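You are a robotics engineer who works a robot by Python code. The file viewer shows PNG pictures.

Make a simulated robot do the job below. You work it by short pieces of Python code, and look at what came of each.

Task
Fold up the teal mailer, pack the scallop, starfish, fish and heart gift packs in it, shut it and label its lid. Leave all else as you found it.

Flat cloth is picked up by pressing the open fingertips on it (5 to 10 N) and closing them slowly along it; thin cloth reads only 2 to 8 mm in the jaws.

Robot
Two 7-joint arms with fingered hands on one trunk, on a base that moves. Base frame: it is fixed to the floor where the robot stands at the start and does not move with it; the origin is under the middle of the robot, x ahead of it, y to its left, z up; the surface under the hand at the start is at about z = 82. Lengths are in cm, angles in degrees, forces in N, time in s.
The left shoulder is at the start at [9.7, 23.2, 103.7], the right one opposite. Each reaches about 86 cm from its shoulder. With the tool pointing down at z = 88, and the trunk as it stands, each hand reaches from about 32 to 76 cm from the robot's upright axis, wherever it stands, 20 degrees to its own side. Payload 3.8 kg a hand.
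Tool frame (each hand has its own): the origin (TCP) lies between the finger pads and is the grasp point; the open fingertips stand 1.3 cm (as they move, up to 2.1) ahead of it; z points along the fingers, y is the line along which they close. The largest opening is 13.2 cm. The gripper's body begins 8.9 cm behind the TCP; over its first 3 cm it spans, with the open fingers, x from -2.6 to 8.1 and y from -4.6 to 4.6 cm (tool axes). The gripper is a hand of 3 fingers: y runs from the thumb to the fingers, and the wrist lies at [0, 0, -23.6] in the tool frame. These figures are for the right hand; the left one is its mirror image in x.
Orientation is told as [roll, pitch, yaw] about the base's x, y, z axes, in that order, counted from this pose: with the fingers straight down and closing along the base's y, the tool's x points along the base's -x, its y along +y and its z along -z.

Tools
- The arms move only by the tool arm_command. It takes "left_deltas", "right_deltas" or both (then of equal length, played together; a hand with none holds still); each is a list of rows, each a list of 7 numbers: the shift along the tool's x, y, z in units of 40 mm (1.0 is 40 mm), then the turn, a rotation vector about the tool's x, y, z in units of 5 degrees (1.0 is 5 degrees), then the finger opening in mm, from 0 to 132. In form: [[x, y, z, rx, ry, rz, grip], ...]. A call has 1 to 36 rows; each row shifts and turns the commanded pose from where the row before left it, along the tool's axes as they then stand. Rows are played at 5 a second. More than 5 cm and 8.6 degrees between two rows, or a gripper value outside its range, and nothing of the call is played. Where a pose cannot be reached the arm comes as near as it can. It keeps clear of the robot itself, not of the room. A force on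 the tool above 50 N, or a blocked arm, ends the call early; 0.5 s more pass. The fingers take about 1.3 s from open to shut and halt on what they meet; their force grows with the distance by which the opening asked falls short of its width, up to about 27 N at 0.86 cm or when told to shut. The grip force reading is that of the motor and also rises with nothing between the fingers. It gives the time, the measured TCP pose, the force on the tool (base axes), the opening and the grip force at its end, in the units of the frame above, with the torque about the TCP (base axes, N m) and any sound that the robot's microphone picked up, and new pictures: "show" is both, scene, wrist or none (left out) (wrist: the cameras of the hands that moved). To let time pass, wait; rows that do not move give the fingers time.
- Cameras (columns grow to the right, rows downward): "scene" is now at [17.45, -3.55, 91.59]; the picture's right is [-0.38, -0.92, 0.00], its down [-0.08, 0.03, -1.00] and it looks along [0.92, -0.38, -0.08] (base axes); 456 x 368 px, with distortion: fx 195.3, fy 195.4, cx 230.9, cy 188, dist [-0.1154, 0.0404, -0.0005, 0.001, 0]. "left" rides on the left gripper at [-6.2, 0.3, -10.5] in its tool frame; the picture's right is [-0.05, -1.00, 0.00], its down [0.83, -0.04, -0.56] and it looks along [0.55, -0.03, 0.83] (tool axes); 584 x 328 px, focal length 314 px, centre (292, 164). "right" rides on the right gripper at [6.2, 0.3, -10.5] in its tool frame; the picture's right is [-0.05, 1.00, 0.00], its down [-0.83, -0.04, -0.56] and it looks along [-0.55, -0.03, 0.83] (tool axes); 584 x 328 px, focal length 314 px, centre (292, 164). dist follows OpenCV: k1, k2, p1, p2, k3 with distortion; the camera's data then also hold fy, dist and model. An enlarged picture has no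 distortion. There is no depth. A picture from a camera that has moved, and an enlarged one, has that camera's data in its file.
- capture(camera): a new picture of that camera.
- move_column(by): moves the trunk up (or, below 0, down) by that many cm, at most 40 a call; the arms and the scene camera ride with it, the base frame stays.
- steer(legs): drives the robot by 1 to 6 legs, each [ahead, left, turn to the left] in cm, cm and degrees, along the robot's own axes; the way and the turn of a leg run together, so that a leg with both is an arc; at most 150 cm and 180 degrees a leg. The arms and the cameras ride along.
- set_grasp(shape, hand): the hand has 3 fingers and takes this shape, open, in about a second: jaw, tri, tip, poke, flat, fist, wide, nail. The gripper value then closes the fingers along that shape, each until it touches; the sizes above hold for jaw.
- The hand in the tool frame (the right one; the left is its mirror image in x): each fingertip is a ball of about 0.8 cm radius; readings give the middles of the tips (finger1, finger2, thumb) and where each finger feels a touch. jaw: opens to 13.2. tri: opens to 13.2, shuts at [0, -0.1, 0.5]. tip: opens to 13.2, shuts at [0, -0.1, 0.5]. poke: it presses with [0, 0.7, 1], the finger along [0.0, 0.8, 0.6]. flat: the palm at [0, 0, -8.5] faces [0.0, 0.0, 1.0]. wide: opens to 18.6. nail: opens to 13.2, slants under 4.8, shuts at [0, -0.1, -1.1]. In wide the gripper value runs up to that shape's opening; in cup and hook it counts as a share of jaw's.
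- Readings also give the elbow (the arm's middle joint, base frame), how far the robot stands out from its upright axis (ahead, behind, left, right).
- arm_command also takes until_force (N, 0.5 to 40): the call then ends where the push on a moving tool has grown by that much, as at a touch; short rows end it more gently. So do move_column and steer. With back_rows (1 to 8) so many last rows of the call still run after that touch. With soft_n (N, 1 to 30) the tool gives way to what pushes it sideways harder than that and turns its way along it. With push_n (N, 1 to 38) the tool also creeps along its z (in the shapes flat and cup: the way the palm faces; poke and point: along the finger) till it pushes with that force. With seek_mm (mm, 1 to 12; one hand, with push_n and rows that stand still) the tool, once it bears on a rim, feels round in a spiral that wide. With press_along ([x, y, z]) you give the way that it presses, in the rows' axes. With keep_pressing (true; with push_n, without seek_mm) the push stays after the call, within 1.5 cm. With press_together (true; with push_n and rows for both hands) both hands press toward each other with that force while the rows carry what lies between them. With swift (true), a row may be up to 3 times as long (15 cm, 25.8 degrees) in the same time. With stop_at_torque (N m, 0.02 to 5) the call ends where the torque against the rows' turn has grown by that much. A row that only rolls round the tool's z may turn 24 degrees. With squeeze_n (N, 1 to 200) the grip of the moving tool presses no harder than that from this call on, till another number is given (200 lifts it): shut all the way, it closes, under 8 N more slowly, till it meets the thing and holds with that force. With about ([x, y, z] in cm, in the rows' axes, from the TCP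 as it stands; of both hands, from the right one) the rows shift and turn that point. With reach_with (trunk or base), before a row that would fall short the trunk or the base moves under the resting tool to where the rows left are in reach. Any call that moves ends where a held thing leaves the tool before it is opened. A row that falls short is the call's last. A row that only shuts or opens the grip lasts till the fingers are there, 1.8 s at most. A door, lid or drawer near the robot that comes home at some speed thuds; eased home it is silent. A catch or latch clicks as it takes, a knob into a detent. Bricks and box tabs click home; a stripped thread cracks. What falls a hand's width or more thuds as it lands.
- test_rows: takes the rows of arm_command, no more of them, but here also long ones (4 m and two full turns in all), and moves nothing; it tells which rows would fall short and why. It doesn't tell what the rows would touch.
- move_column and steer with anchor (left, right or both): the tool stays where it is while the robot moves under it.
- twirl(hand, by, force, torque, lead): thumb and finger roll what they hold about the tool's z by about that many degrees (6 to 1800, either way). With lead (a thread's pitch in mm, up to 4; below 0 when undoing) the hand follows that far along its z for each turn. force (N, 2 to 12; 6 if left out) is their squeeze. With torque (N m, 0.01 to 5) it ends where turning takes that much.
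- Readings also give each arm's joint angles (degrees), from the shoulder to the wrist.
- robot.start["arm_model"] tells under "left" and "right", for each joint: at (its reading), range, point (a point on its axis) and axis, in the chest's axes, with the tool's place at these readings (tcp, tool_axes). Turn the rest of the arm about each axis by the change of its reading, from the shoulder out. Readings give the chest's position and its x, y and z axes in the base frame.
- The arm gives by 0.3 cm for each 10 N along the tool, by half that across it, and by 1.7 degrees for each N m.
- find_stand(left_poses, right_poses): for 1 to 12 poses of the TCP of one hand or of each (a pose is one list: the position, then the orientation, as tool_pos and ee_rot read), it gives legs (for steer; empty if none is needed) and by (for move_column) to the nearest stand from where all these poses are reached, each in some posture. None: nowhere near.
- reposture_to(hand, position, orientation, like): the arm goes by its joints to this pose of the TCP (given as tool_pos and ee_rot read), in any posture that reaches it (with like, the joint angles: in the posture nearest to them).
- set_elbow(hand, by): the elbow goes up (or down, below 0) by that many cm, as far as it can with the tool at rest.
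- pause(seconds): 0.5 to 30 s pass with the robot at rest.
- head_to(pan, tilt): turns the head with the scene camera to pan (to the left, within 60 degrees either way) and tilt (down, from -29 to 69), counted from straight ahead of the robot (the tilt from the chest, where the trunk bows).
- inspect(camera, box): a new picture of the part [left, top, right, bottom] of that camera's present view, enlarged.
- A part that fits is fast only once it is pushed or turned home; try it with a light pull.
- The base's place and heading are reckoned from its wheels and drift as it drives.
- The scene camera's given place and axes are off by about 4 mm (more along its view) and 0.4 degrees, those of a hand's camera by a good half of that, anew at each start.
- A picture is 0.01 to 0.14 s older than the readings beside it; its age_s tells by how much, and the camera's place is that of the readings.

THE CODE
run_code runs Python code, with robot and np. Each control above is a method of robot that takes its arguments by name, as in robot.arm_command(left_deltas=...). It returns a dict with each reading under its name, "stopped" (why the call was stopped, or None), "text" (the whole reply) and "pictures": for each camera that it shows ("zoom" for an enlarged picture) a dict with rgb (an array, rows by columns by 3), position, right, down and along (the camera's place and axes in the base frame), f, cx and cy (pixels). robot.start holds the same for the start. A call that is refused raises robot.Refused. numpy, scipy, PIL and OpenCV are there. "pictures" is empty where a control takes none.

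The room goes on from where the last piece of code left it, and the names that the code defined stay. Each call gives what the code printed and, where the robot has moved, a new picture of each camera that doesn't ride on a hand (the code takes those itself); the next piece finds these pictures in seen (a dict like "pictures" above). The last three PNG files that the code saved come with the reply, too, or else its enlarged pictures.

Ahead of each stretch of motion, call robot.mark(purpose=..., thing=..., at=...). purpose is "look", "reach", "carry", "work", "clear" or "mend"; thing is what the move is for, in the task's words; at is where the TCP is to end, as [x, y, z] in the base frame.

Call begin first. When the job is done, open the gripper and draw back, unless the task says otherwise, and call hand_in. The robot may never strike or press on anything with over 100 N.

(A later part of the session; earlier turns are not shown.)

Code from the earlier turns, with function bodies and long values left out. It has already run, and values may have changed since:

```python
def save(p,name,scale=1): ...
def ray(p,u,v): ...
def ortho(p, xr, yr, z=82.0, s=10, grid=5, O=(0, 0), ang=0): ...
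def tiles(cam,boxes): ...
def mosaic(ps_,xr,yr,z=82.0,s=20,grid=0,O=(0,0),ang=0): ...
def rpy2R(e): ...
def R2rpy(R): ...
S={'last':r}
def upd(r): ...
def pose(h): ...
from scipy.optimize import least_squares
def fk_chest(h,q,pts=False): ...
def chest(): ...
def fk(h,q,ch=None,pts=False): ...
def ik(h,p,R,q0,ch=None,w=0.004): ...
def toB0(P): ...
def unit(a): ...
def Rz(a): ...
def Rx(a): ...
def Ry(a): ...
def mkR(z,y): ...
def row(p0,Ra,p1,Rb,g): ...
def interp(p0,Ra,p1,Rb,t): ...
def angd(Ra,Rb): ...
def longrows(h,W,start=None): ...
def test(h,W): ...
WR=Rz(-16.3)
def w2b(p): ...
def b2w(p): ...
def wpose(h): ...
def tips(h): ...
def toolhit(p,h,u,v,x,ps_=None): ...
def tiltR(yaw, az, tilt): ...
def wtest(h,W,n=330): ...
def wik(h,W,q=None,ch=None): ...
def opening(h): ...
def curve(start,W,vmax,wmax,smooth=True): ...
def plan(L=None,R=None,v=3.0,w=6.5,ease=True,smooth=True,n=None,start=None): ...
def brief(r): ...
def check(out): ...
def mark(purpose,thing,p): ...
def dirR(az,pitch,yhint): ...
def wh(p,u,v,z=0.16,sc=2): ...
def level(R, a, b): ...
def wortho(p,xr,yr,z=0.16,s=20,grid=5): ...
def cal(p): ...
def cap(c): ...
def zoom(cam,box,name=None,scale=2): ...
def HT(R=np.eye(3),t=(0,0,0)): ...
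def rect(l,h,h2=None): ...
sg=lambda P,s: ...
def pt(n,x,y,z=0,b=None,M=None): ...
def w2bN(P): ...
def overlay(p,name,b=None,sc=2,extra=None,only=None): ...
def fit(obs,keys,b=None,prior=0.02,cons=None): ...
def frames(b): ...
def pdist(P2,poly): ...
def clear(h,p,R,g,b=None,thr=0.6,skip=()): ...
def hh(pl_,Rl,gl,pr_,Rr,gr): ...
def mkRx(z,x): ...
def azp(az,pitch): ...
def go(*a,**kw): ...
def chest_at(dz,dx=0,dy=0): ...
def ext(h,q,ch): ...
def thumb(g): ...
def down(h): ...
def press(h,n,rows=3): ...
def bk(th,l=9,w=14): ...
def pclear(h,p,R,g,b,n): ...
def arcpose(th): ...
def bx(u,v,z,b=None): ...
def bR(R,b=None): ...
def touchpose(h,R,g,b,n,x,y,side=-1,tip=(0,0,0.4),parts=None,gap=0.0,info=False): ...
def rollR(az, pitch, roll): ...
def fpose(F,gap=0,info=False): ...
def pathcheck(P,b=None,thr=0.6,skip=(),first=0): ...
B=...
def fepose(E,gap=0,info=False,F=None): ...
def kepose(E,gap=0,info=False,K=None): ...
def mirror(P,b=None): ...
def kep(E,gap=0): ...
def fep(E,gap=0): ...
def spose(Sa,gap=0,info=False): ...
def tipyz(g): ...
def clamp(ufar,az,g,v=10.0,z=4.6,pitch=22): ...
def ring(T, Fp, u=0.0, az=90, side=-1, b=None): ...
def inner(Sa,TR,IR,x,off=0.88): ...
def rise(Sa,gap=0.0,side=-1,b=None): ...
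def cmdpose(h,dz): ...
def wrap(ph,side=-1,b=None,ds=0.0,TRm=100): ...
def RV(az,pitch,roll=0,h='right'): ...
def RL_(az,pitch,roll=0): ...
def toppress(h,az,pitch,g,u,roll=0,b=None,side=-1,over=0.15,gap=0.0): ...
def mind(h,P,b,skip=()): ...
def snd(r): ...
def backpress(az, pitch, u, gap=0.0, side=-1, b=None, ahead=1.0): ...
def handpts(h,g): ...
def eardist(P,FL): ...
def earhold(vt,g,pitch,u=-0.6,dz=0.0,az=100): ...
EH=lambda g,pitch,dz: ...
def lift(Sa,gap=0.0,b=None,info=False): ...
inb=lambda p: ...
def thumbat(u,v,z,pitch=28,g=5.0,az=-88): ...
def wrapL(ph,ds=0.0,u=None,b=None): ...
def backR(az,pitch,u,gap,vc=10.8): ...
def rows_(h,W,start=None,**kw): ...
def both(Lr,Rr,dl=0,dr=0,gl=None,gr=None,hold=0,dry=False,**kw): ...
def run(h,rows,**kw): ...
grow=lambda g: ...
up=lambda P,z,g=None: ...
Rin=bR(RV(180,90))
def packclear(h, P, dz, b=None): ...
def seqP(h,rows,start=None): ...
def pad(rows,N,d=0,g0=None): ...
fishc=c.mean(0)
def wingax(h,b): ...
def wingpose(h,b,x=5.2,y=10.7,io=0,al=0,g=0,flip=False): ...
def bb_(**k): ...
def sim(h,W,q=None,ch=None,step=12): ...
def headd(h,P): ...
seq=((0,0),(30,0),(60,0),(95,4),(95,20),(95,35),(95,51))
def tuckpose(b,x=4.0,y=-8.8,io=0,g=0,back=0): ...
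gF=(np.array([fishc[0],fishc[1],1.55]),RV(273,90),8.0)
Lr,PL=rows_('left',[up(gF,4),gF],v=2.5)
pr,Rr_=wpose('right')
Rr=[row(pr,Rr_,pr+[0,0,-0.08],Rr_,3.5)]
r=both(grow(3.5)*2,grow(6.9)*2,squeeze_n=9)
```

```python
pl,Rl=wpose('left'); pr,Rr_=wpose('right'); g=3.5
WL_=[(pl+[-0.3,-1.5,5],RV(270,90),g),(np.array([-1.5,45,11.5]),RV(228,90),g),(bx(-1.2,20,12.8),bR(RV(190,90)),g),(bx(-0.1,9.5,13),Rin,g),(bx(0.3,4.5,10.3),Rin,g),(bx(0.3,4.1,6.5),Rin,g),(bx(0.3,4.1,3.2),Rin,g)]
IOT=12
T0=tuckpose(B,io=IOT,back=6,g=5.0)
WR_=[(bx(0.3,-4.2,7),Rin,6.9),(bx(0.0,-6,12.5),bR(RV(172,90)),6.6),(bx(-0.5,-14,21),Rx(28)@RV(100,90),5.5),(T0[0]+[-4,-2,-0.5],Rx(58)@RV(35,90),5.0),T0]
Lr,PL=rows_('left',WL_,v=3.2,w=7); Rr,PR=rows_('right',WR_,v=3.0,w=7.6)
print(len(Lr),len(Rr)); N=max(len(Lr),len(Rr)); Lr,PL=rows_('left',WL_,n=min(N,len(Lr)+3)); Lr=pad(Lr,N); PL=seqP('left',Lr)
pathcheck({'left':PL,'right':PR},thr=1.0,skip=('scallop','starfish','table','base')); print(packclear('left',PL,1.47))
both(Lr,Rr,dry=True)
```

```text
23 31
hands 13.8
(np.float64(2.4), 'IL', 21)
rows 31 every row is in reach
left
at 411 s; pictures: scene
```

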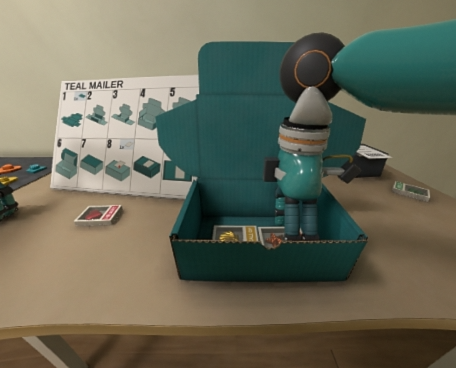

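```python
Lr,PL=rows_('left',WL_,n=N); print(min(hh(*a,*c)[0] for a,c in zip(PL,PR)),packclear('left',PL,1.47))
mark('carry','fish gift pack',WL_[-1][0])
r=both(Lr,Rr); snd(r); print(r['right_joint angles'])
save(cap('left'),'l.png',1); pr_=cap('right'); overlay(pr_,'r.png',B,2)
```

```text
13.8 (np.float64(2.3), 'IL', 25)
t=417.7 stopped=None
 L p=[-2.47, 11.68, 3.1] z=[-0.0, 0.0, -1.0] y=[-1.0, 0.01, 0.0] F=[0.2, -1.0, 0.3] open=5.05 gf=8.3
 R p=[7.43, -7.48, 27.81] z=[-0.01, 0.98, -0.2] y=[0.99, -0.01, -0.12] F=[0.1, -0.5, -0.2] open=5.07 gf=0.0
  left_touch: [[-1.15, 2.52, 0.54], [1.18, 2.64, 0.52], [0.02, -2.85, 0.42]]
  left joints allow a turn about the tool's z of: [240.0, -130.0]
  right joints allow a turn about the tool's z of: [160.0, -200.0]
[62.3, 56.4, -32.2, 62.5, 143.7, -82.9, 18.6]
at 418 s; pictures: scene, l.png, r.png
```

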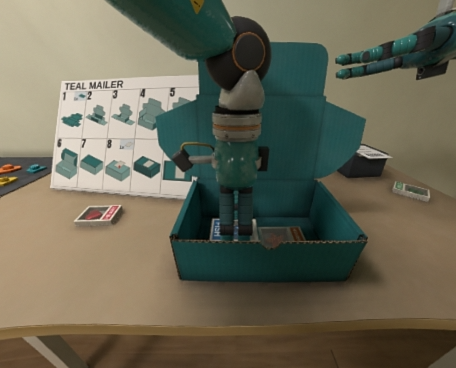

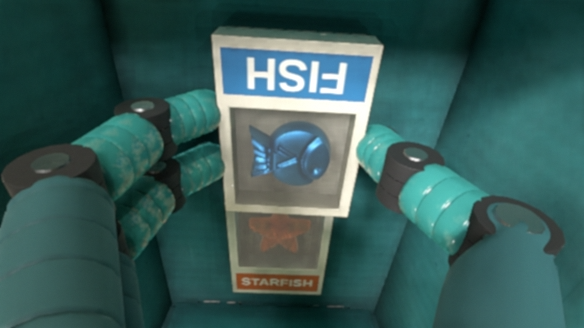

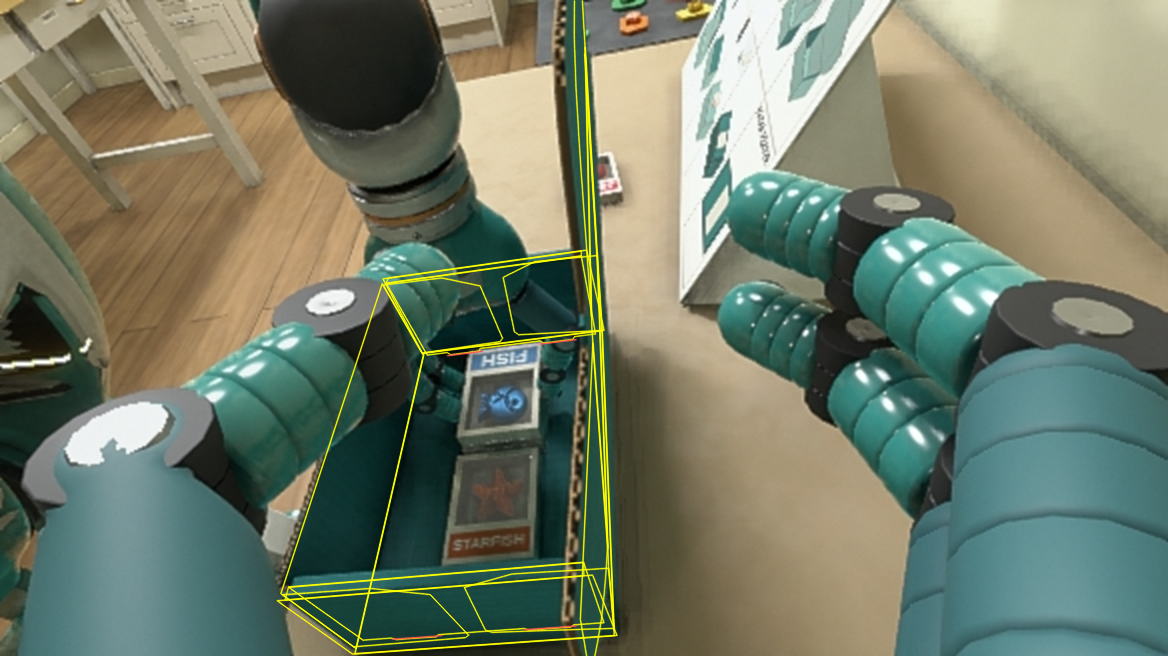

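```python
pl,Rl=wpose('left')
gH=(np.array([4.42,39.68,1.55]),RV(184,90),8.2)
WL_=[(bx(0.3,4.4,8),Rin,7.0),(bx(0.0,7.5,12.3),Rin,7.3),(bx(0.3,19,12.6),Rin,8.0),(np.array([3.2,37,9]),gH[1],8.2),up(gH,4.5),gH]
Lr,PL=rows_('left',WL_,v=3.0,start={'left':(pl,Rl,6.9)})
bad=pathcheck({'left':PL},thr=0.7,skip=('scallop','starfish','table','base','heart')); print(len(Lr),min(hh(*a,*wpose('right'),5)[0] for a in PL),mind('left',PL[-1],B,skip=('table',)))
if not bad:
    mark('reach','heart gift pack',gH[0])
    r=run('left',grow(6.9)+Lr)
    save(cap('left'),'l.png',1); save(cap('right'),'r.png',2)
```

```text
16 14.0 (1.3, 'heart:thT')
t=423.0 stopped=None
 L p=[4.39, 39.68, 1.86] z=[-0.0, 0.0, -1.0] y=[-1.0, -0.06, 0.0] F=[-0.0, 0.5, 0.2] open=8.09 gf=0.1
 R p=[7.47, -7.47, 27.77] z=[-0.01, 0.98, -0.21] y=[0.99, -0.01, -0.12] F=[0.3, 0.1, 0.5] open=5.07 gf=0.1
  left joints allow a turn about the tool's z of: [210.0, -140.0]
at 423 s; pictures: scene, l.png, r.png
```

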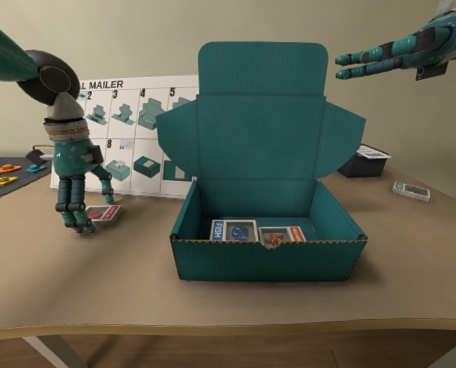

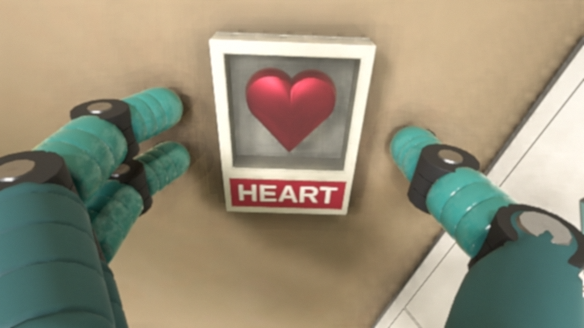

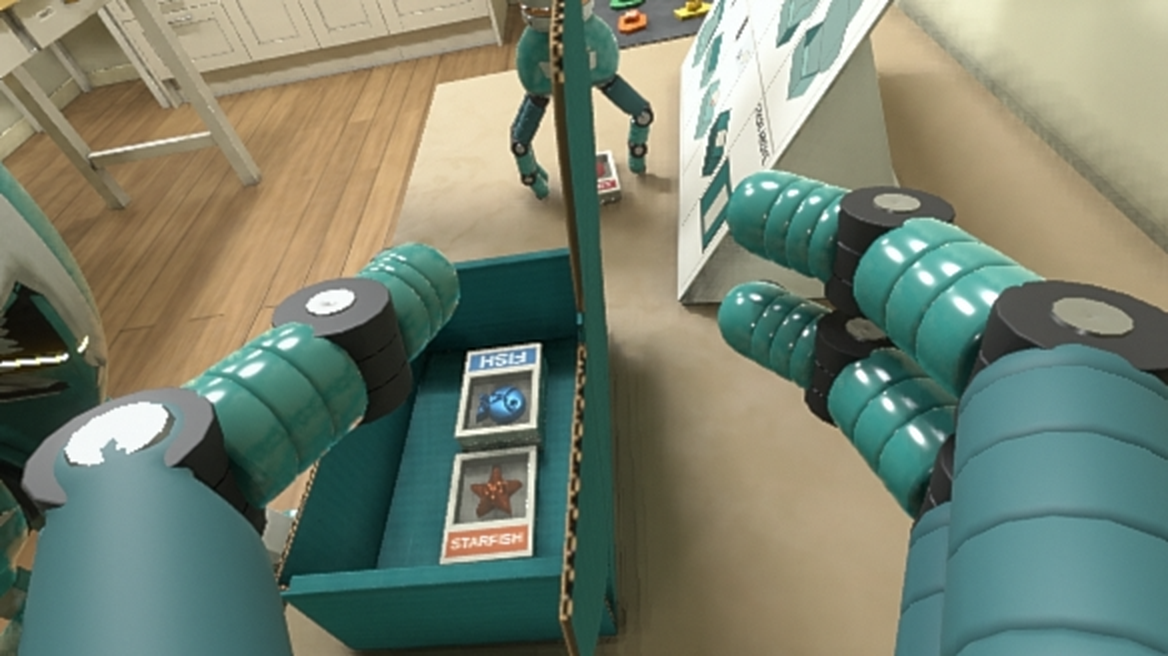

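```python
p=cap('left'); pl,Rl=wpose('left'); print(b2w(np.array(p['position']))-Rl@np.array([-6.2,0.3,-10.5]))
print(robot.test_rows(left_deltas=[[0,0,0,0,0,0,82]])['text'][:300]); print(S['last']['left_fingertips'], np.round([w2b(t) for t in tips('left')],2))
```

```text
[ 4.26208602 39.69319318  1.60743871]
every row is in reach
left fingertips at the last pose, as now bent (base frame): [[54.7, 24.7, 83.2], [54.1, 22.3, 83.2], [64.0, 21.4, 83.3]]
[[-1.2, 4.82, 0.5], [1.17, 4.94, 0.55], [-0.01, -5.05, 0.39]] [[54.76 24.74 83.38]
 [54.12 22.46 83.32]
 [64.13 21.39 83.45]]
at 423 s; pictures: scene
```

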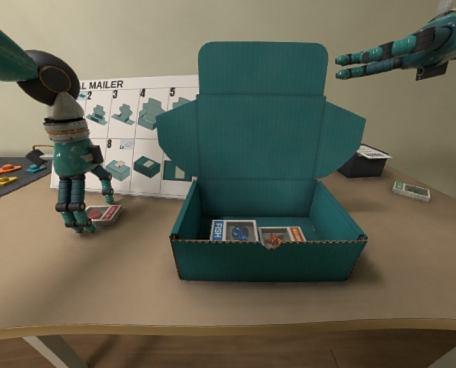

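```python
r=run('left',[[0,0,0.15/4,0,0,0,75]]+grow(3.5)*2,squeeze_n=9)
if not r['stopped'] and 4.7<opening('left')<5.4 and all(r['left_touch']):
    pl,Rl=wpose('left'); g=3.5
    WL_=[(pl+[-0.6,-0.8,5],RV(183,90),g),(bx(1.2,22,12.2),Rin,g),(bx(0.1,9,13),Rin,g),(bx(0.2,-2.5,11),Rin,g),(bx(0.2,-4.15,6.8),Rin,g),(bx(0.2,-4.15,pl[2]+1.75),Rin,g)]
    Lr,PL=rows_('left',WL_,v=2.9)
    bad=pathcheck({'left':PL},thr=0.7,skip=('scallop','starfish','table','base','heart')); pc=packclear('left',PL,1.5); print(len(Lr),pc,min(hh(*a,*wpose('right'),5)[0] for a in PL))
    if not bad and pc[0]>1.2:
        mark('carry','heart gift pack',WL_[-1][0])
        r=run('left',pad(Lr,len(Lr)+1)); snd(r)
save(cap('left'),'l.png',1); save(cap('right'),'r.png',2)
```

```text
t=424.5 stopped=None
 L p=[4.41, 39.61, 1.67] z=[-0.0, 0.0, -1.0] y=[-1.0, -0.06, 0.0] F=[0.4, 1.1, -0.5] open=5.08 gf=9.8
 R p=[7.47, -7.47, 27.77] z=[-0.01, 0.98, -0.21] y=[0.99, -0.01, -0.12] F=[0.6, -0.4, 0.2] open=5.07 gf=0.1
  left_mean force: [0.25, -0.17, 0.06]
  left_touch: [[-1.24, 2.64, 0.45], [1.08, 2.57, 0.53], [0.01, -2.77, 0.37]]
  right_mean force: [0.35, 0.04, -0.02]
  left joints allow a turn about the tool's z of: [210.0, -140.0]
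19 (np.float64(2.9), 'SL', 8) 6.6
t=428.7 stopped=None
 L p=[-2.84, 3.14, 3.31] z=[0.0, -0.0, -1.0] y=[-1.0, 0.01, -0.0] F=[-0.6, -0.2, -0.1] open=5.07 gf=9.0
 R p=[7.47, -7.48, 27.78] z=[-0.01, 0.98, -0.21] y=[0.99, -0.01, -0.11] F=[-0.6, 0.0, 0.3] open=5.07 gf=0.1
  left_touch: [[-1.19, 2.68, 0.54], [1.06, 2.66, 0.46], [0.07, -2.74, 0.36]]
  left joints allow a turn about the tool's z of: [240.0, -130.0]
at 429 s; pictures: scene, l.png, r.png
```

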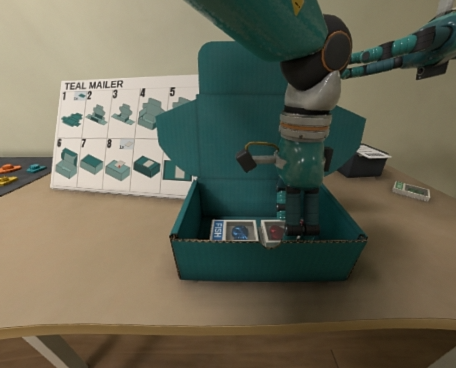

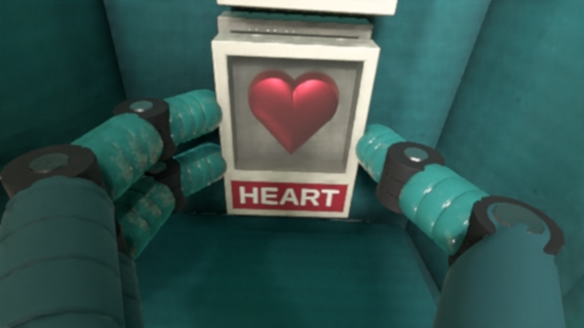

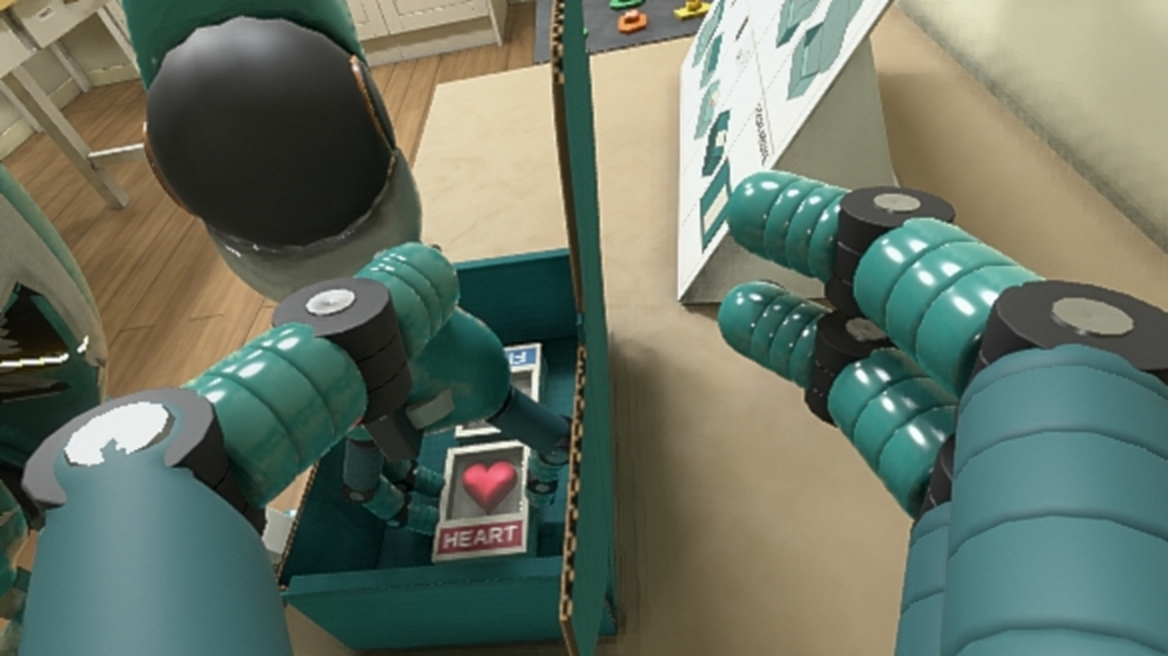

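```python
pr_=cap('right'); zh=zoom('right',[0,60,120,290],'zh.png',2)
for q in [(0,165),(45,215),(85,290),(104,350),(100,400)]:
    o,d=ray(pr_,q[0]/2,q[1]/2); o=b2w(o); d=WR.T@d
    print(q,[np.round(o+d*(vv-o[1])/d[1],1).tolist() for vv in (12.1,16)])
zt=zoom('right',[230,0,350,328],'zt.png',2); overlay(zt,'zt.png',B,2)
zz=zoom('scene',[150,30,400,200],'zz.png',2); overlay(zz,'zz.png',B,2)
```

```text
(0, 165) [[-22.2, 12.1, 24.2], [-26.4, 16.0, 22.6]]
(45, 215) [[-22.3, 12.1, 21.1], [-26.5, 16.0, 19.1]]
(85, 290) [[-24.0, 12.1, 16.0], [-28.5, 16.0, 13.3]]
(104, 350) [[-26.6, 12.1, 11.1], [-31.4, 16.0, 7.7]]
(100, 400) [[-30.5, 12.1, 6.5], [-35.8, 16.0, 2.5]]
at 429 s; pictures: zh.png, zt.png, zz.png
```

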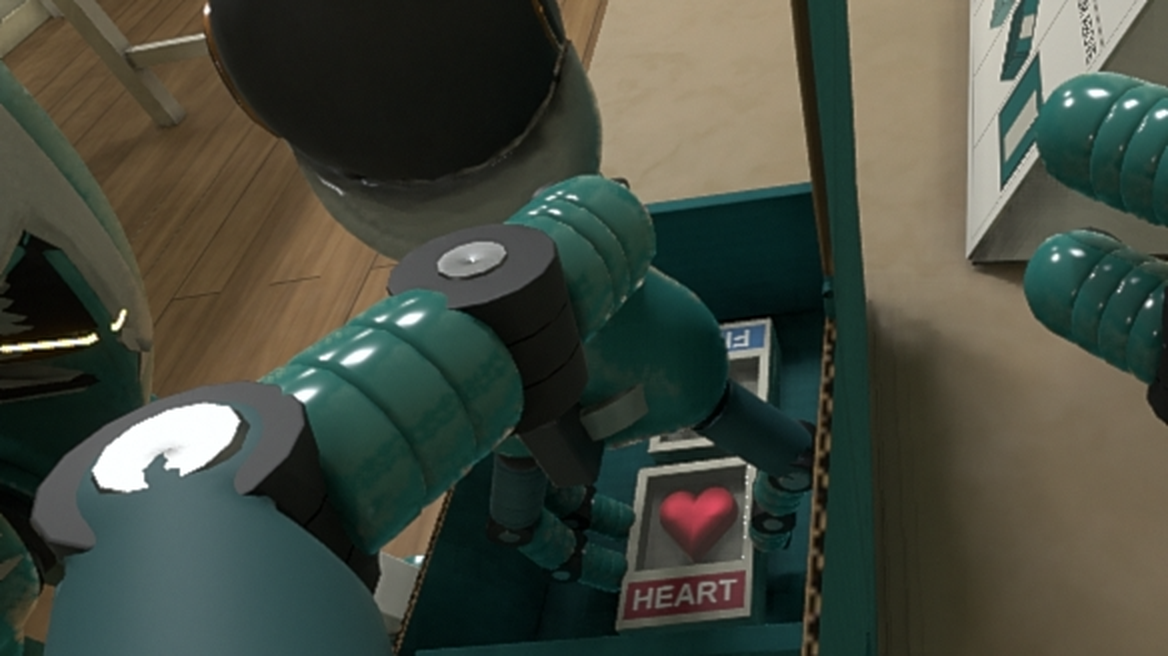

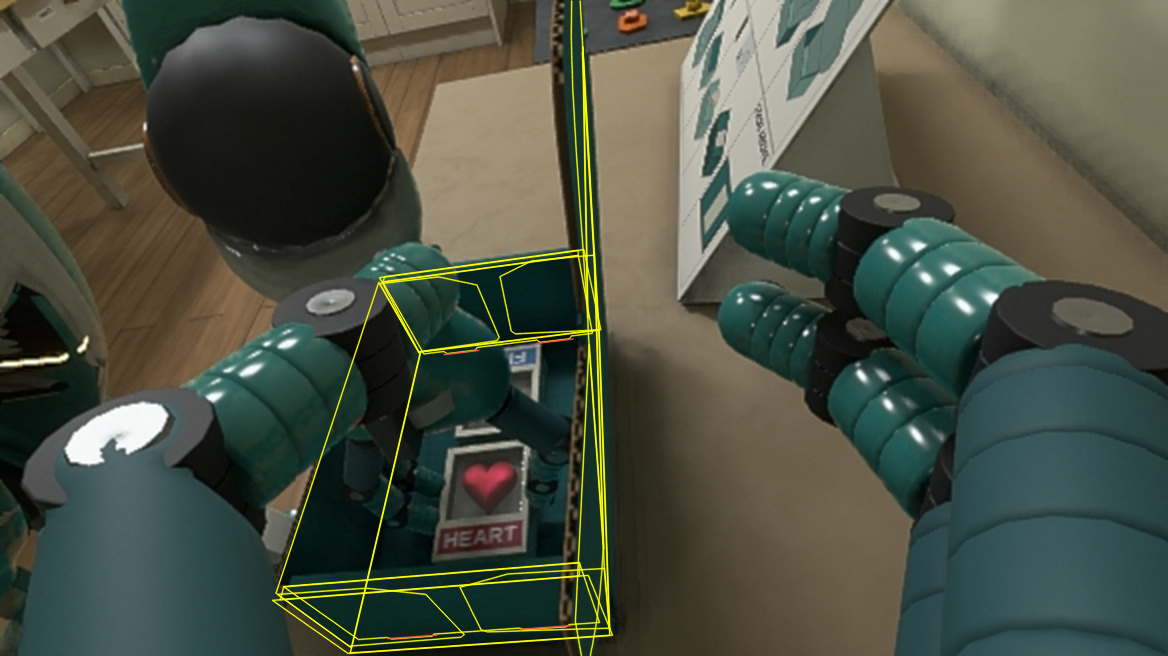

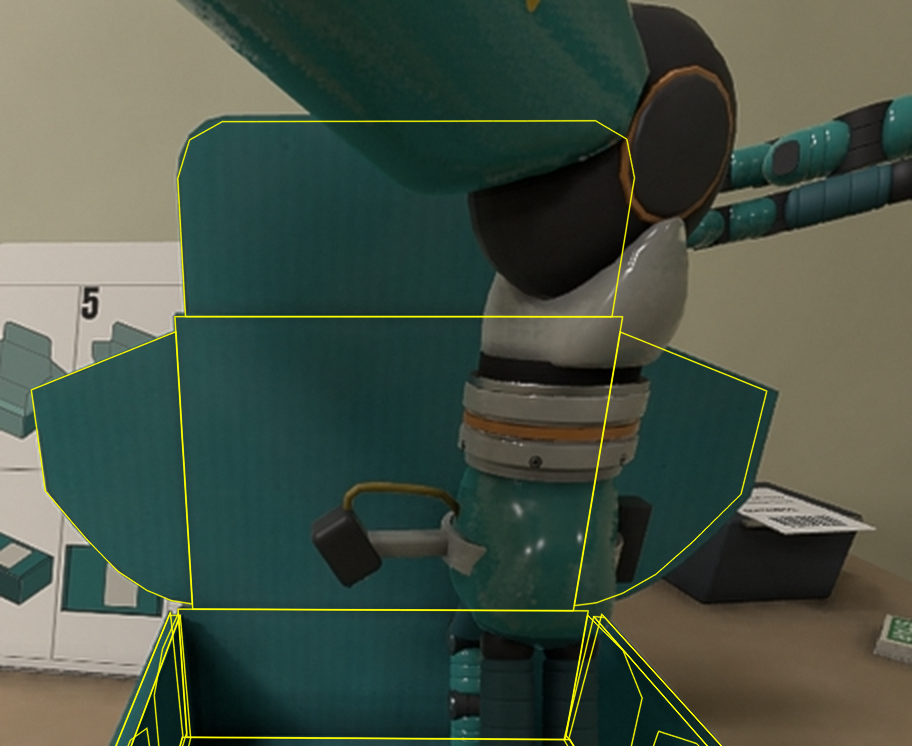

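```python
head=np.array([-32.0,12.1,22.5]); HR=10.3
def headd(h,P,q=None):
    p,R,g=P; nm,Q,rd=handpts(h,g); Q=p+Q@R.T; return round((np.linalg.norm(Q-head,axis=1)-rd).min()-HR,1)
IOW=25
def back(P,d,g): return (P[0]-P[1][:,2]*d,P[1],g)
pl,Rl=wpose('left')
L0=back(wingpose('left',B,io=IOW,flip=True),5,4.5)
WL_=[(bx(0.2,-3.9,8),Rin,6.9),(bx(-0.2,-1,13),bR(RV(172,90)),6.6),(bx(-1,8,19.5),Rx(-6)@RV(125,90),5.5),(bx(2.5,16.5,24),Rx(-17)@RV(60,90),4.5),L0]
Lr,PL=rows_('left',WL_,v=3.0,w=7.7,start={'left':(pl,Rl,6.9)})
bad=pathcheck({'left':PL},thr=1.0,skip=('scallop','starfish','table','base','heart')); print(len(Lr),min(hh(*a,*wpose('right'),5)[0] for a in PL),min(headd('left',a) for a in PL))
q=wik('left',WL_); print(check({'left_deltas':Lr})[1][:200])
DU,DV=13,-5.5
def wingb(w,l=0,tuck=58):
    s=np.clip((w-25)/70,0,1); s=s*s*(3-2*s)*0.5+s*0.5
    return bb_(WL=w,WR=w,LID=l,TUCK=tuck,u=B['u']+DU*s,v=B['v']+DV*s)
bs=[wingb(w,l) for w,l in ((0,0),(25,0),(45,0),(70,0),(95,0),(95,17),(95,34),(95,51))]
for h,q0 in (('left',q),('right',[76,54,-44,72,101,-96,-144])):
    W=[wingpose(h,b,io=IOW,flip=h=='left') for b in bs]
    wik(h,W,q0); print([headd(h,P) for P in W]); print([mind(h,P,b,skip=('WL','WR','scallop','heart')) for P,b in zip(W,bs)])
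```

```text
28 6.6 12.3
   [-2.8  3.5  8. ] [ 113.   17. -103.   75.  -68.   65.   73.] 0.0 0.0 elbow [-13.  29.  43.]
   [-3.2  6.4 13. ] [115.  25. -99.  82. -68.  69.  66.] 0.0 0.0 elbow [-13.  33.  46.]
   [-3.9 15.4 19.5] [113.  47. -91. 100. -70.  72.  17.] 0.0 0.0 elbow [-15.  45.  48.]
   [-0.3 23.9 24. ] [104.  63. -79.  98. -65.  76. -65.] 0.0 0.0 elbow [-19.  54.  46.]
   [ 7.1 25.  23.4] [  96.   53.  -71.   70.  -61.   85. -141.] 0.0 0.0 elbow [-16.  51.  41.]
every row is in reach
left fingertips at the last pose, as now bent (base frame): [[60.5, 5.6, 105.1], [61.0, 7.7, 104.1], [54.4, 8.5, 105.5]]
   [ 6.6 22.9 18.9] [  92.   51.  -71.   72.  -64.   80. -140.] 0.0 0.0 elbow [-15.  50.  39.]
   [ 4.5 22.5 19.1] [  94.   59.  -74.   92.  -72.   68. -104.] 0.0 0.0 elbow [-18.  54.  41.]
   [ 6.1 20.1 19.2] [ 98.  55. -78.  93. -82.  66. -76.] 0.0 0.0 elbow [-16.  51.  42.]
   [10.6 15.9 19.4] [105.  42. -83.  82. -89.  69. -47.] 0.0 0.0 elbow [-14.  44.  44.]
   [14.5 11.9 19.4] [110.  25. -88.  59. -90.  76. -28.] 0.0 0.0 elbow [-13.  34.  44.]
   [11.4 11.9 17.8] [ 109.   33.  -92.   88. -113.   70.    1.] 0.0 0.0 elbow [-13.  38.  44.]
   [ 8.9 11.9 15.3] [ 108.   32. -101.  104. -139.   75.   27.] 0.0 0.0 elbow [-13.  38.  43.]
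   [ 7.3 12.  12.2] [ 112.   20. -120.  106. -154.   85.   54.] 0.0 0.0 elbow [-13.  31.  43.]
[np.float64(26.2), np.float64(23.0), np.float64(23.7), np.float64(25.7), np.float64(28.0), np.float64(17.6), np.float64(7.9), np.float64(2.0)]
[(3.1, 'LID:f1T-'), (3.1, 'LID:f1T+'), (3.1, 'LID:f1T+'), (2.1, 'TUCK:thp+'), (0.8, 'TUCK:thp+'), (0.8, 'TUCK:thp+'), (0.8, 'TUCK:thp+'), (0.8, 'TUCK:thp+')]
   [ 6.3 -8.4 18.9] [  78.   56.  -50.   72.  105.  -93. -145.] 0.0 0.0 elbow [-18. -30.  35.]
   [ 4.1 -7.8 19.1] [  76.   65.  -51.   92.  101.  -81. -111.] 0.0 0.0 elbow [-22. -34.  36.]
   [ 5.8 -8.1 19.2] [ 79.  66. -55.  96.  94. -78. -87.] 0.0 0.0 elbow [-22. -34.  37.]
   [10.3 -8.6 19.4] [ 85.  61. -61.  90.  84. -79. -62.] 0.0 0.0 elbow [-19. -32.  38.]
   [14.2 -8.2 19.4] [ 92.  53. -68.  79.  78. -83. -38.] 0.0 0.0 elbow [-16. -27.  39.]
   [11.1 -8.1 17.8] [ 84.  62. -69. 106.  57. -75. -17.] 0.0 0.0 elbow [-19. -32.  38.]
   [ 8.7 -8.1 15.3] [ 74.  64. -70. 121.  27. -75.   0.] 0.0 0.0 elbow [-22. -34.  34.]
   [ 7.1 -8.1 12.2] [ 61.  61. -75. 125.  -7. -78.  12.] 0.0 0.0 elbow [-24. -35.  28.]
[np.float64(29.5), np.float64(26.6), np.float64(27.4), np.float64(28.3), np.float64(27.8), np.float64(22.4), np.float64(14.6), np.float64(10.3)]
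[(3.1, 'LID:f2T+'), (3.1, 'LID:f2T+'), (2.5, 'TUCK:f2p+'), (0.9, 'TUCK:f2p+'), (-0.3, 'TUCK:f2p+'), (-0.3, 'TUCK:f2p+'), (-0.3, 'TUCK:f2p+'), (-0.3, 'TUCK:f2p+')]
at 429 s; pictures: scene
```

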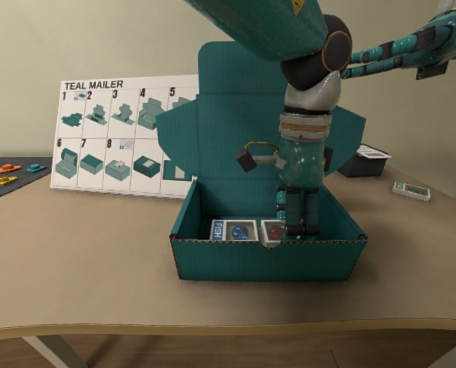

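```python
rays=[]
for q_ in [(0,165),(45,215),(85,290),(104,350),(100,400)]:
    o,d=ray(pr_,q_[0]/2,q_[1]/2); rays.append((b2w(o),WR.T@d))
for r0 in (7,9,11):
    f=lambda x:[np.linalg.norm(np.cross(np.array([x[0],12.1,x[1]])-o,d))-r0 for o,d in rays]
    s=least_squares(f,[-34,24]); print(r0,np.round(s.x,1),np.round(s.fun,1),'front',round(s.x[0]+r0,1))
for io,x,y in ((25,5.2,10.7),(25,5.5,9.9),(30,5.5,10.2),(30,5.6,9.8),(35,5.6,10.2)):
    for tk in (50,58,65):
        b=wingb(95,51,tk)
        print(io,x,y,tk,[(clear(h,*wingpose(h,b,x,y,io,flip=h=='left'),b,1.5,('WL','WR'))) for h in ('left','right')])
```

```text
7 [-31.4  16.3] [ 1.5 -0.4 -1.5  0.   1.7] front -24.4
9 [-34.8  16. ] [ 1.1 -0.4 -1.2 -0.1  1.2] front -25.8
11 [-38.   15.7] [ 0.8 -0.3 -1.  -0.1  0.9] front -27.0
25 5.2 10.7 50 ['TUCK:body+ 1.5', 'TUCK:f2p+ 0.5']
25 5.2 10.7 58 ['TUCK:thp+ 0.8', 'TUCK:f2p+ -0.3']
25 5.2 10.7 65 ['TUCK:thp+ 0.1', 'TUCK:f2p+ -1.0']
25 5.5 9.9 50 ['FL:f2d+ 1.4 SL:f2d+ 1.0 TL:f2d- 0.9 IL:f2d- 0.9', 'TUCK:f2p+ 1.2']
25 5.5 9.9 58 ['TUCK:body+ 1.2 FL:f2d+ 1.4 SL:f2d+ 1.0 TL:f2d- 0.9 IL:f2d- 0.9', 'TUCK:f2p+ 0.2']
25 5.5 9.9 65 ['TUCK:thp+ 0.7 FL:f2d+ 1.4 SL:f2d+ 1.0 TL:f2d- 0.9 IL:f2d- 0.9', 'TUCK:f2p+ -0.4']
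30 5.5 10.2 50 ['SL:f2d+ 1.2 TL:f2d- 1.1 IL:f2d- 1.1', '']
30 5.5 10.2 58 ['SL:f2d+ 1.2 TL:f2d- 1.1 IL:f2d- 1.1', 'TUCK:f2p+ 0.8']
30 5.5 10.2 65 ['TUCK:thp+ 1.2 SL:f2d+ 1.2 TL:f2d- 1.1 IL:f2d- 1.1', 'TUCK:f2p+ 0.0']
30 5.6 9.8 50 ['FL:f2d+ 1.2 SL:f2d+ 0.8 TL:f2d- 0.7 IL:f2d- 0.7', 'TR:f1T- 1.4 IR:f1T- 1.4']
30 5.6 9.8 58 ['FL:f2d+ 1.2 SL:f2d+ 0.8 TL:f2d- 0.7 IL:f2d- 0.7', 'TUCK:f2p+ 1.0 TR:f1T- 1.4 IR:f1T- 1.4']
30 5.6 9.8 65 ['FL:f2d+ 1.2 SL:f2d+ 0.8 TL:f2d- 0.7 IL:f2d- 0.7', 'TUCK:f2p+ 0.4 TR:f1T- 1.4 IR:f1T- 1.4']
35 5.6 10.2 50 ['FL:f2d- 1.4 SL:f2d+ 1.0 TL:f2d- 1.0 IL:f2d- 1.0', '']
35 5.6 10.2 58 ['FL:f2d- 1.4 SL:f2d+ 1.0 TL:f2d- 1.0 IL:f2d- 1.0', '']
35 5.6 10.2 65 ['FL:f2d- 1.4 SL:f2d+ 1.0 TL:f2d- 1.0 IL:f2d- 1.0', 'TUCK:f2p+ 0.7']
at 429 s; pictures: none, as the robot has not moved
```

```python
IOW=30; WX,WY=5.5,10.2
pl,Rl=wpose('left')
L0=back(wingpose('left',B,WX,WY,io=IOW,flip=True),5.3,4.5)
WL_=[(bx(0.2,-3.9,8),Rin,6.9),(bx(-0.2,-1,13),bR(RV(172,90)),6.6),(bx(-1,8,19.5),Rx(-7)@RV(125,90),5.5),(bx(2.5,17,23.6),Rx(-20)@RV(60,90),4.5),L0]
Lr,PL=rows_('left',WL_,v=3.0,w=7.7,start={'left':(pl,Rl,6.9)})
bad=pathcheck({'left':PL},thr=1.0,skip=('scallop','starfish','table','base','heart')); print(len(Lr))
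if not bad:
    mark('reach','teal mailer (left wing of the lid)',L0[0])
    r=run('left',grow(6.9)+Lr); snd(r)
pl_=cap('left'); overlay(pl_,'l.png',B,2); pr_=cap('right'); overlay(pr_,'r.png',B,2)
zz=zoom('scene',[140,25,400,295],'zz.png',2)
```

```text
28
t=435.8 stopped=None
 L p=[7.14, 26.07, 23.09] z=[-0.09, -0.5, -0.86] y=[0.99, 0.01, -0.11] F=[0.7, -0.2, 0.1] open=4.53 gf=0.1
 R p=[7.46, -7.48, 27.78] z=[-0.01, 0.98, -0.21] y=[0.99, -0.01, -0.12] F=[-0.4, 0.4, -0.4] open=5.07 gf=0.0
  left joints allow a turn about the tool's z of: [30.0, -350.0]
at 436 s; pictures: scene, l.png, r.png, zz.png
```

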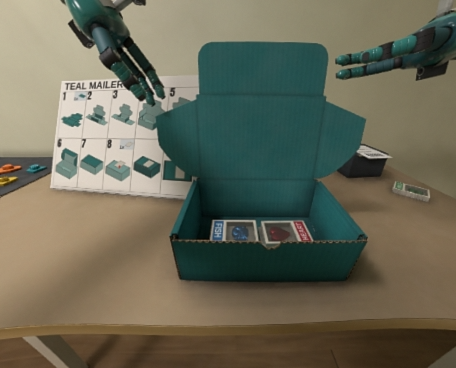

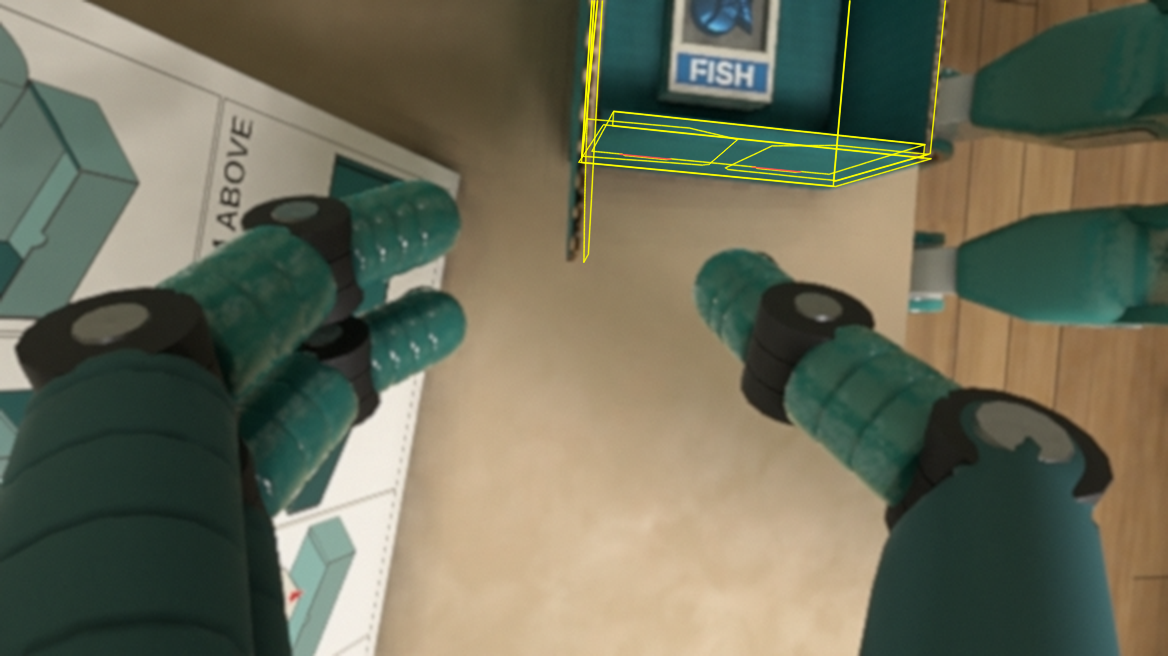

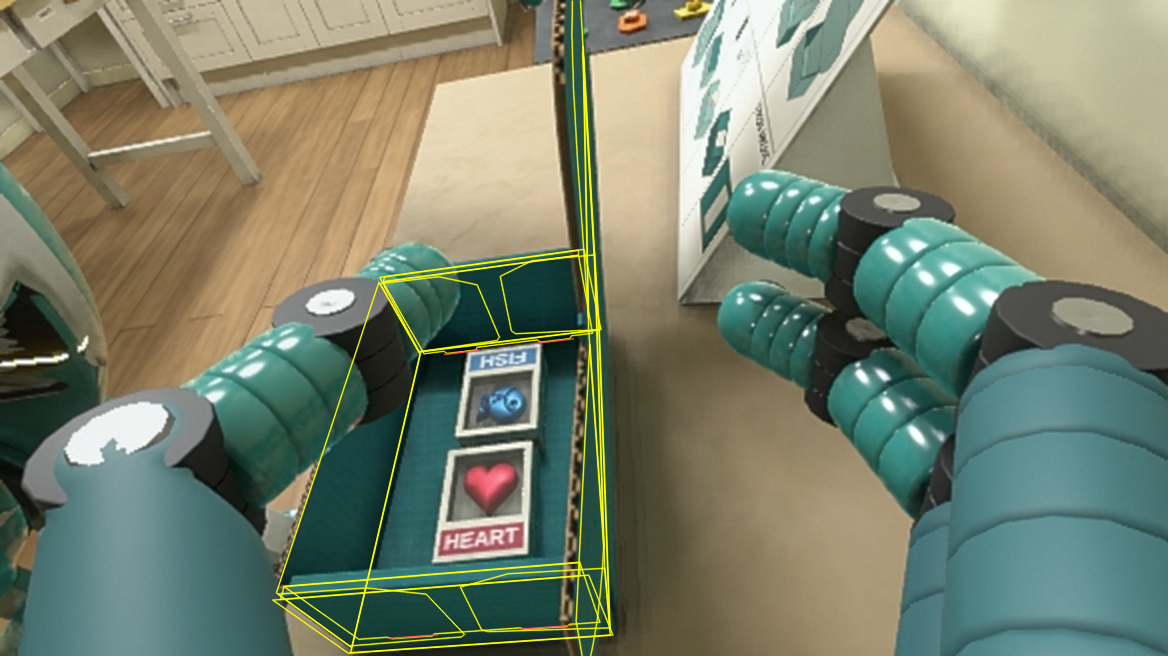

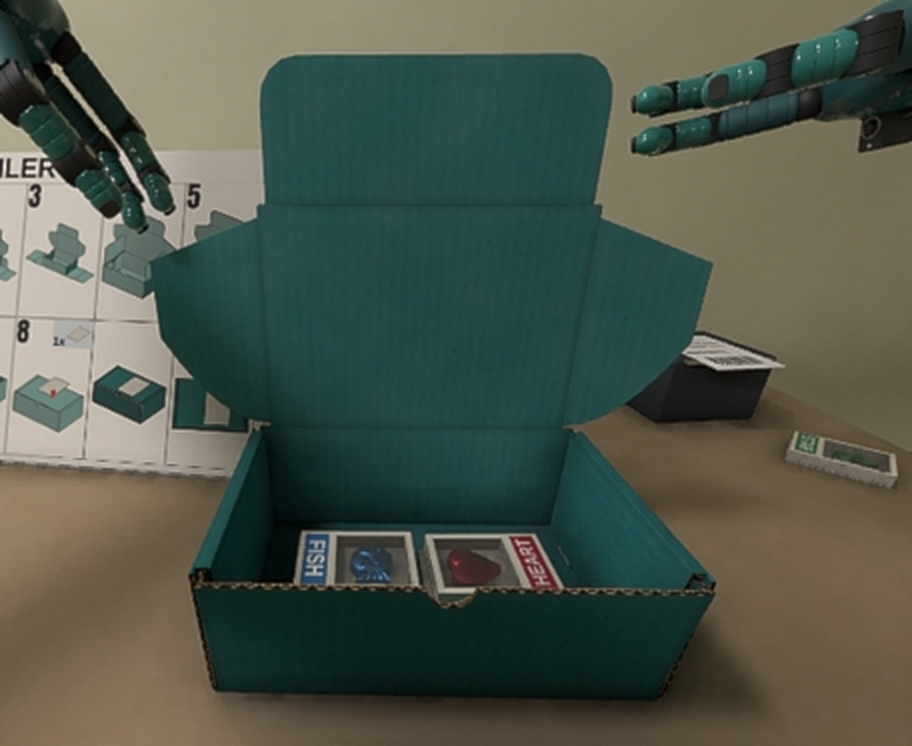

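```python
obs=[(zz,2,[('LID',14.65,10.55,258,205),('LID',14.65,-10.55,602,205),('WL',7.25,-11.4,150,261),('WR',7.25,11.4,713,263),('F',8.1,-11.5,190,583),('F',8.1,11.5,716,593),('F',0,-11.5,212,690),('F',0,11.5,665,696),('LID',0,10.55,266,427),('LID',0,-10.55,566,429)]),
(pl_,2,[('WL',7.25,-11.4,571,260)]),
(pr_,2,[('WR',7.25,11.4,566,622),('TUCK',5.5,-10.05,558,60),('LID',14.65,-10.55,581,320),('K',0,-11.37,616,632)])]
b=fit(obs,['u','v','yaw','LID','F','K','WL','WR','TUCK'])
overlay(pl_,'l.png',b,2); overlay(pr_,'r.png',b,2); overlay(zz,'zz.png',b,2)
```

```text
{'u': -2.81, 'v': 7.44, 'yaw': -0.69, 'LID': -3.74, 'F': 84.93, 'K': 87.35, 'WL': -4.31, 'WR': 5.2, 'TUCK': -0.07} res [0.16 0.3  0.06 0.32 0.28 0.17 0.43 0.65 0.27 0.48 0.17 0.17 2.12 0.27
 0.27]
at 436 s; pictures: l.png, r.png, zz.png
```

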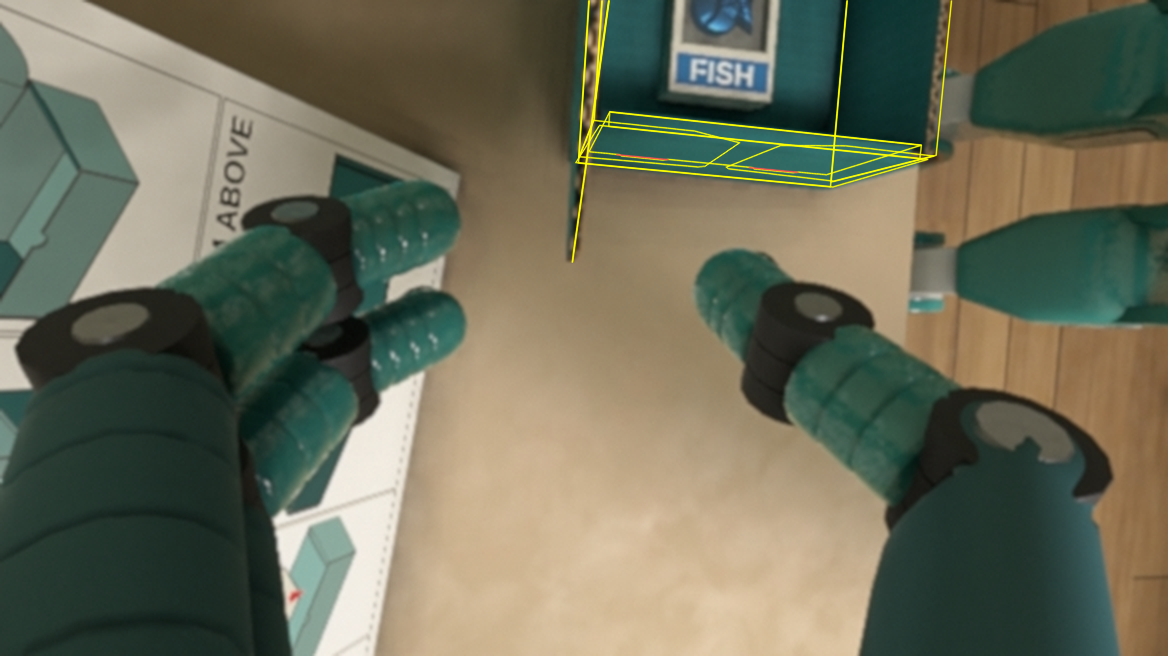

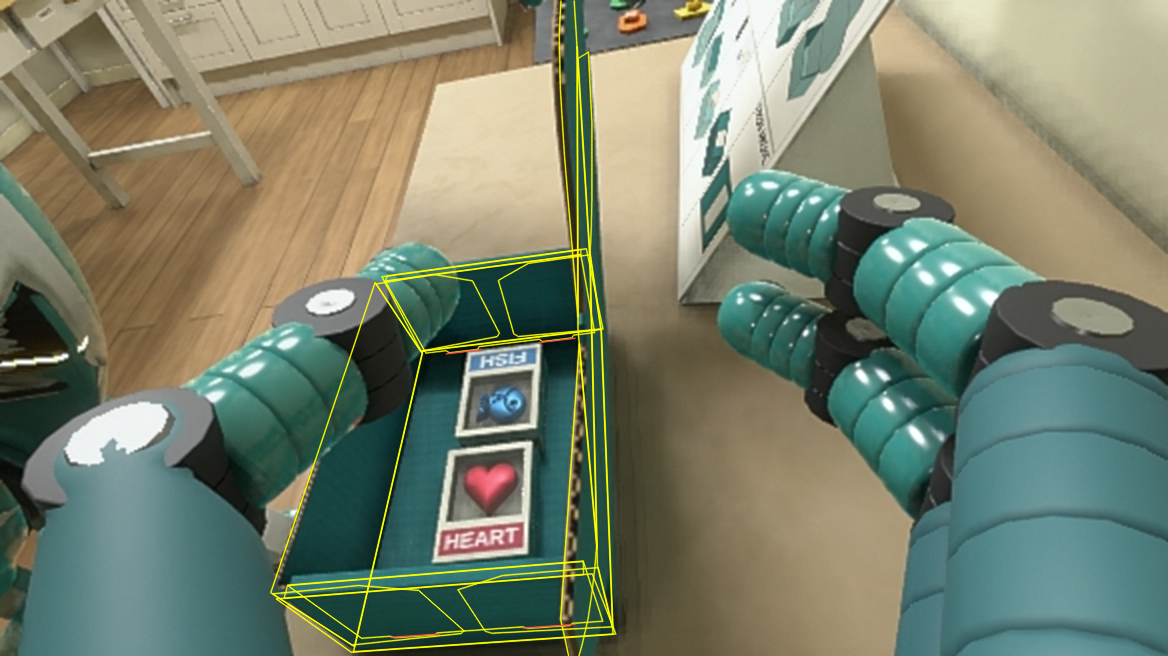

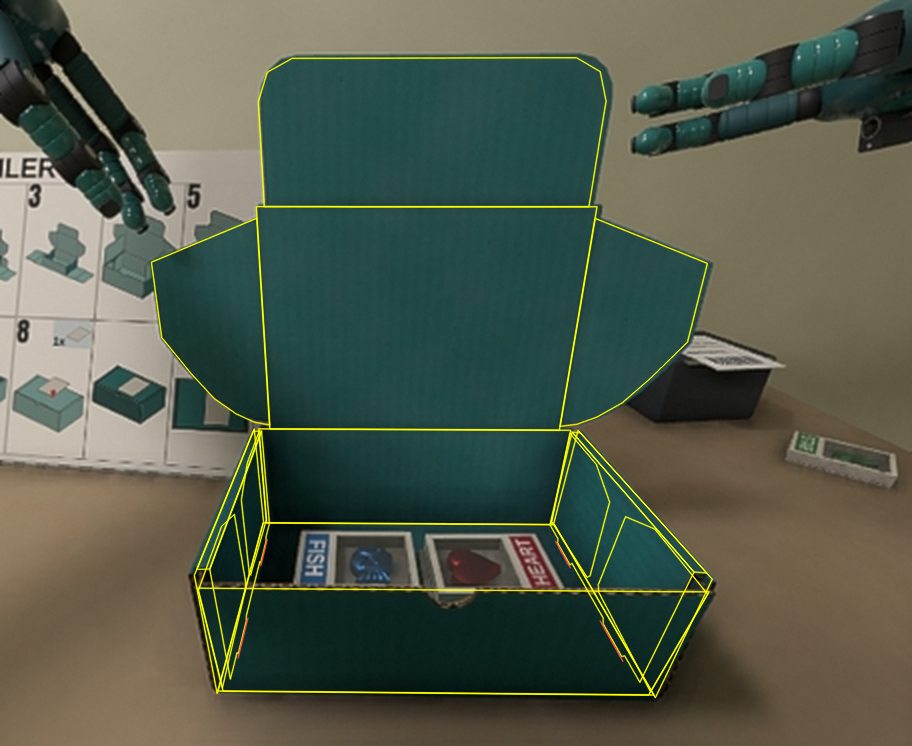

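```python
B.update(b)
Lg=wingpose('left',B,WX,WY,io=IOW,flip=True,g=3.0); Rg=tuckpose(B,x=4.0,y=-8.8,io=IOT,g=3.0)
P=go(L=[back(Lg,3,3.8),Lg],R=[back(Rg,3,4),Rg],v=1.8,dry=True); bad=pathcheck(P,thr=0.6)
if not bad:
    mark('reach','teal mailer (left wing and tuck flap)',Rg[0])
    r=go(L=[back(Lg,3,3.8),Lg],R=[back(Rg,3,4),Rg],v=1.8)
    r=both(grow(0)*2,grow(0)*2,squeeze_n=200); snd(r)
pl_=cap('left'); overlay(pl_,'l.png',B,2); pr_=cap('right'); overlay(pr_,'r.png',B,2)
zz=zoom('scene',[140,25,400,295],'zz.png',2); overlay(zz,'zz.png',B,2)
```

```text
rows 5 test: every row is in reach
left 
hands 21.3
t=437.3 stopped=None
 L p=[6.8, 23.23, 18.46] z=[-0.14, -0.5, -0.86] y=[0.99, -0.09, -0.11] F=[-0.2, 0.0, 0.7] open=3.00 gf=0.0
 R p=[6.86, -1.26, 26.8] z=[-0.01, 0.98, -0.21] y=[0.99, -0.01, -0.12] F=[-0.9, -0.2, 0.7] open=3.11 gf=0.1
  left joints allow a turn about the tool's z of: [20.0, -350.0]
  right joints allow a turn about the tool's z of: [160.0, -200.0]
t=439.3 stopped=None
 L p=[6.8, 23.2, 18.45] z=[-0.14, -0.5, -0.86] y=[0.99, -0.09, -0.11] F=[-0.3, -0.6, -0.5] open=0.00 gf=26.8
 R p=[6.87, -1.25, 26.79] z=[-0.01, 0.98, -0.21] y=[0.99, -0.01, -0.11] F=[0.1, 0.7, -0.6] open=0.01 gf=27.5
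  left_mean force: [-0.01, 0.06, 0.07]
  left_touch: [[-1.14, 0.12, 0.51], [1.07, 0.2, 0.44], [0.1, -0.16, 0.33]]
  right_mean force: [0.15, 0.13, -0.06]
  right_touch: [[1.2, 0.04, 0.55], [-1.23, 0.1, 0.48], [0.05, -0.2, 0.35]]
  left joints allow a turn about the tool's z of: [20.0, -350.0]
  right joints allow a turn about the tool's z of: [160.0, -200.0]
at 439 s; pictures: scene, l.png, r.png, zz.png
```

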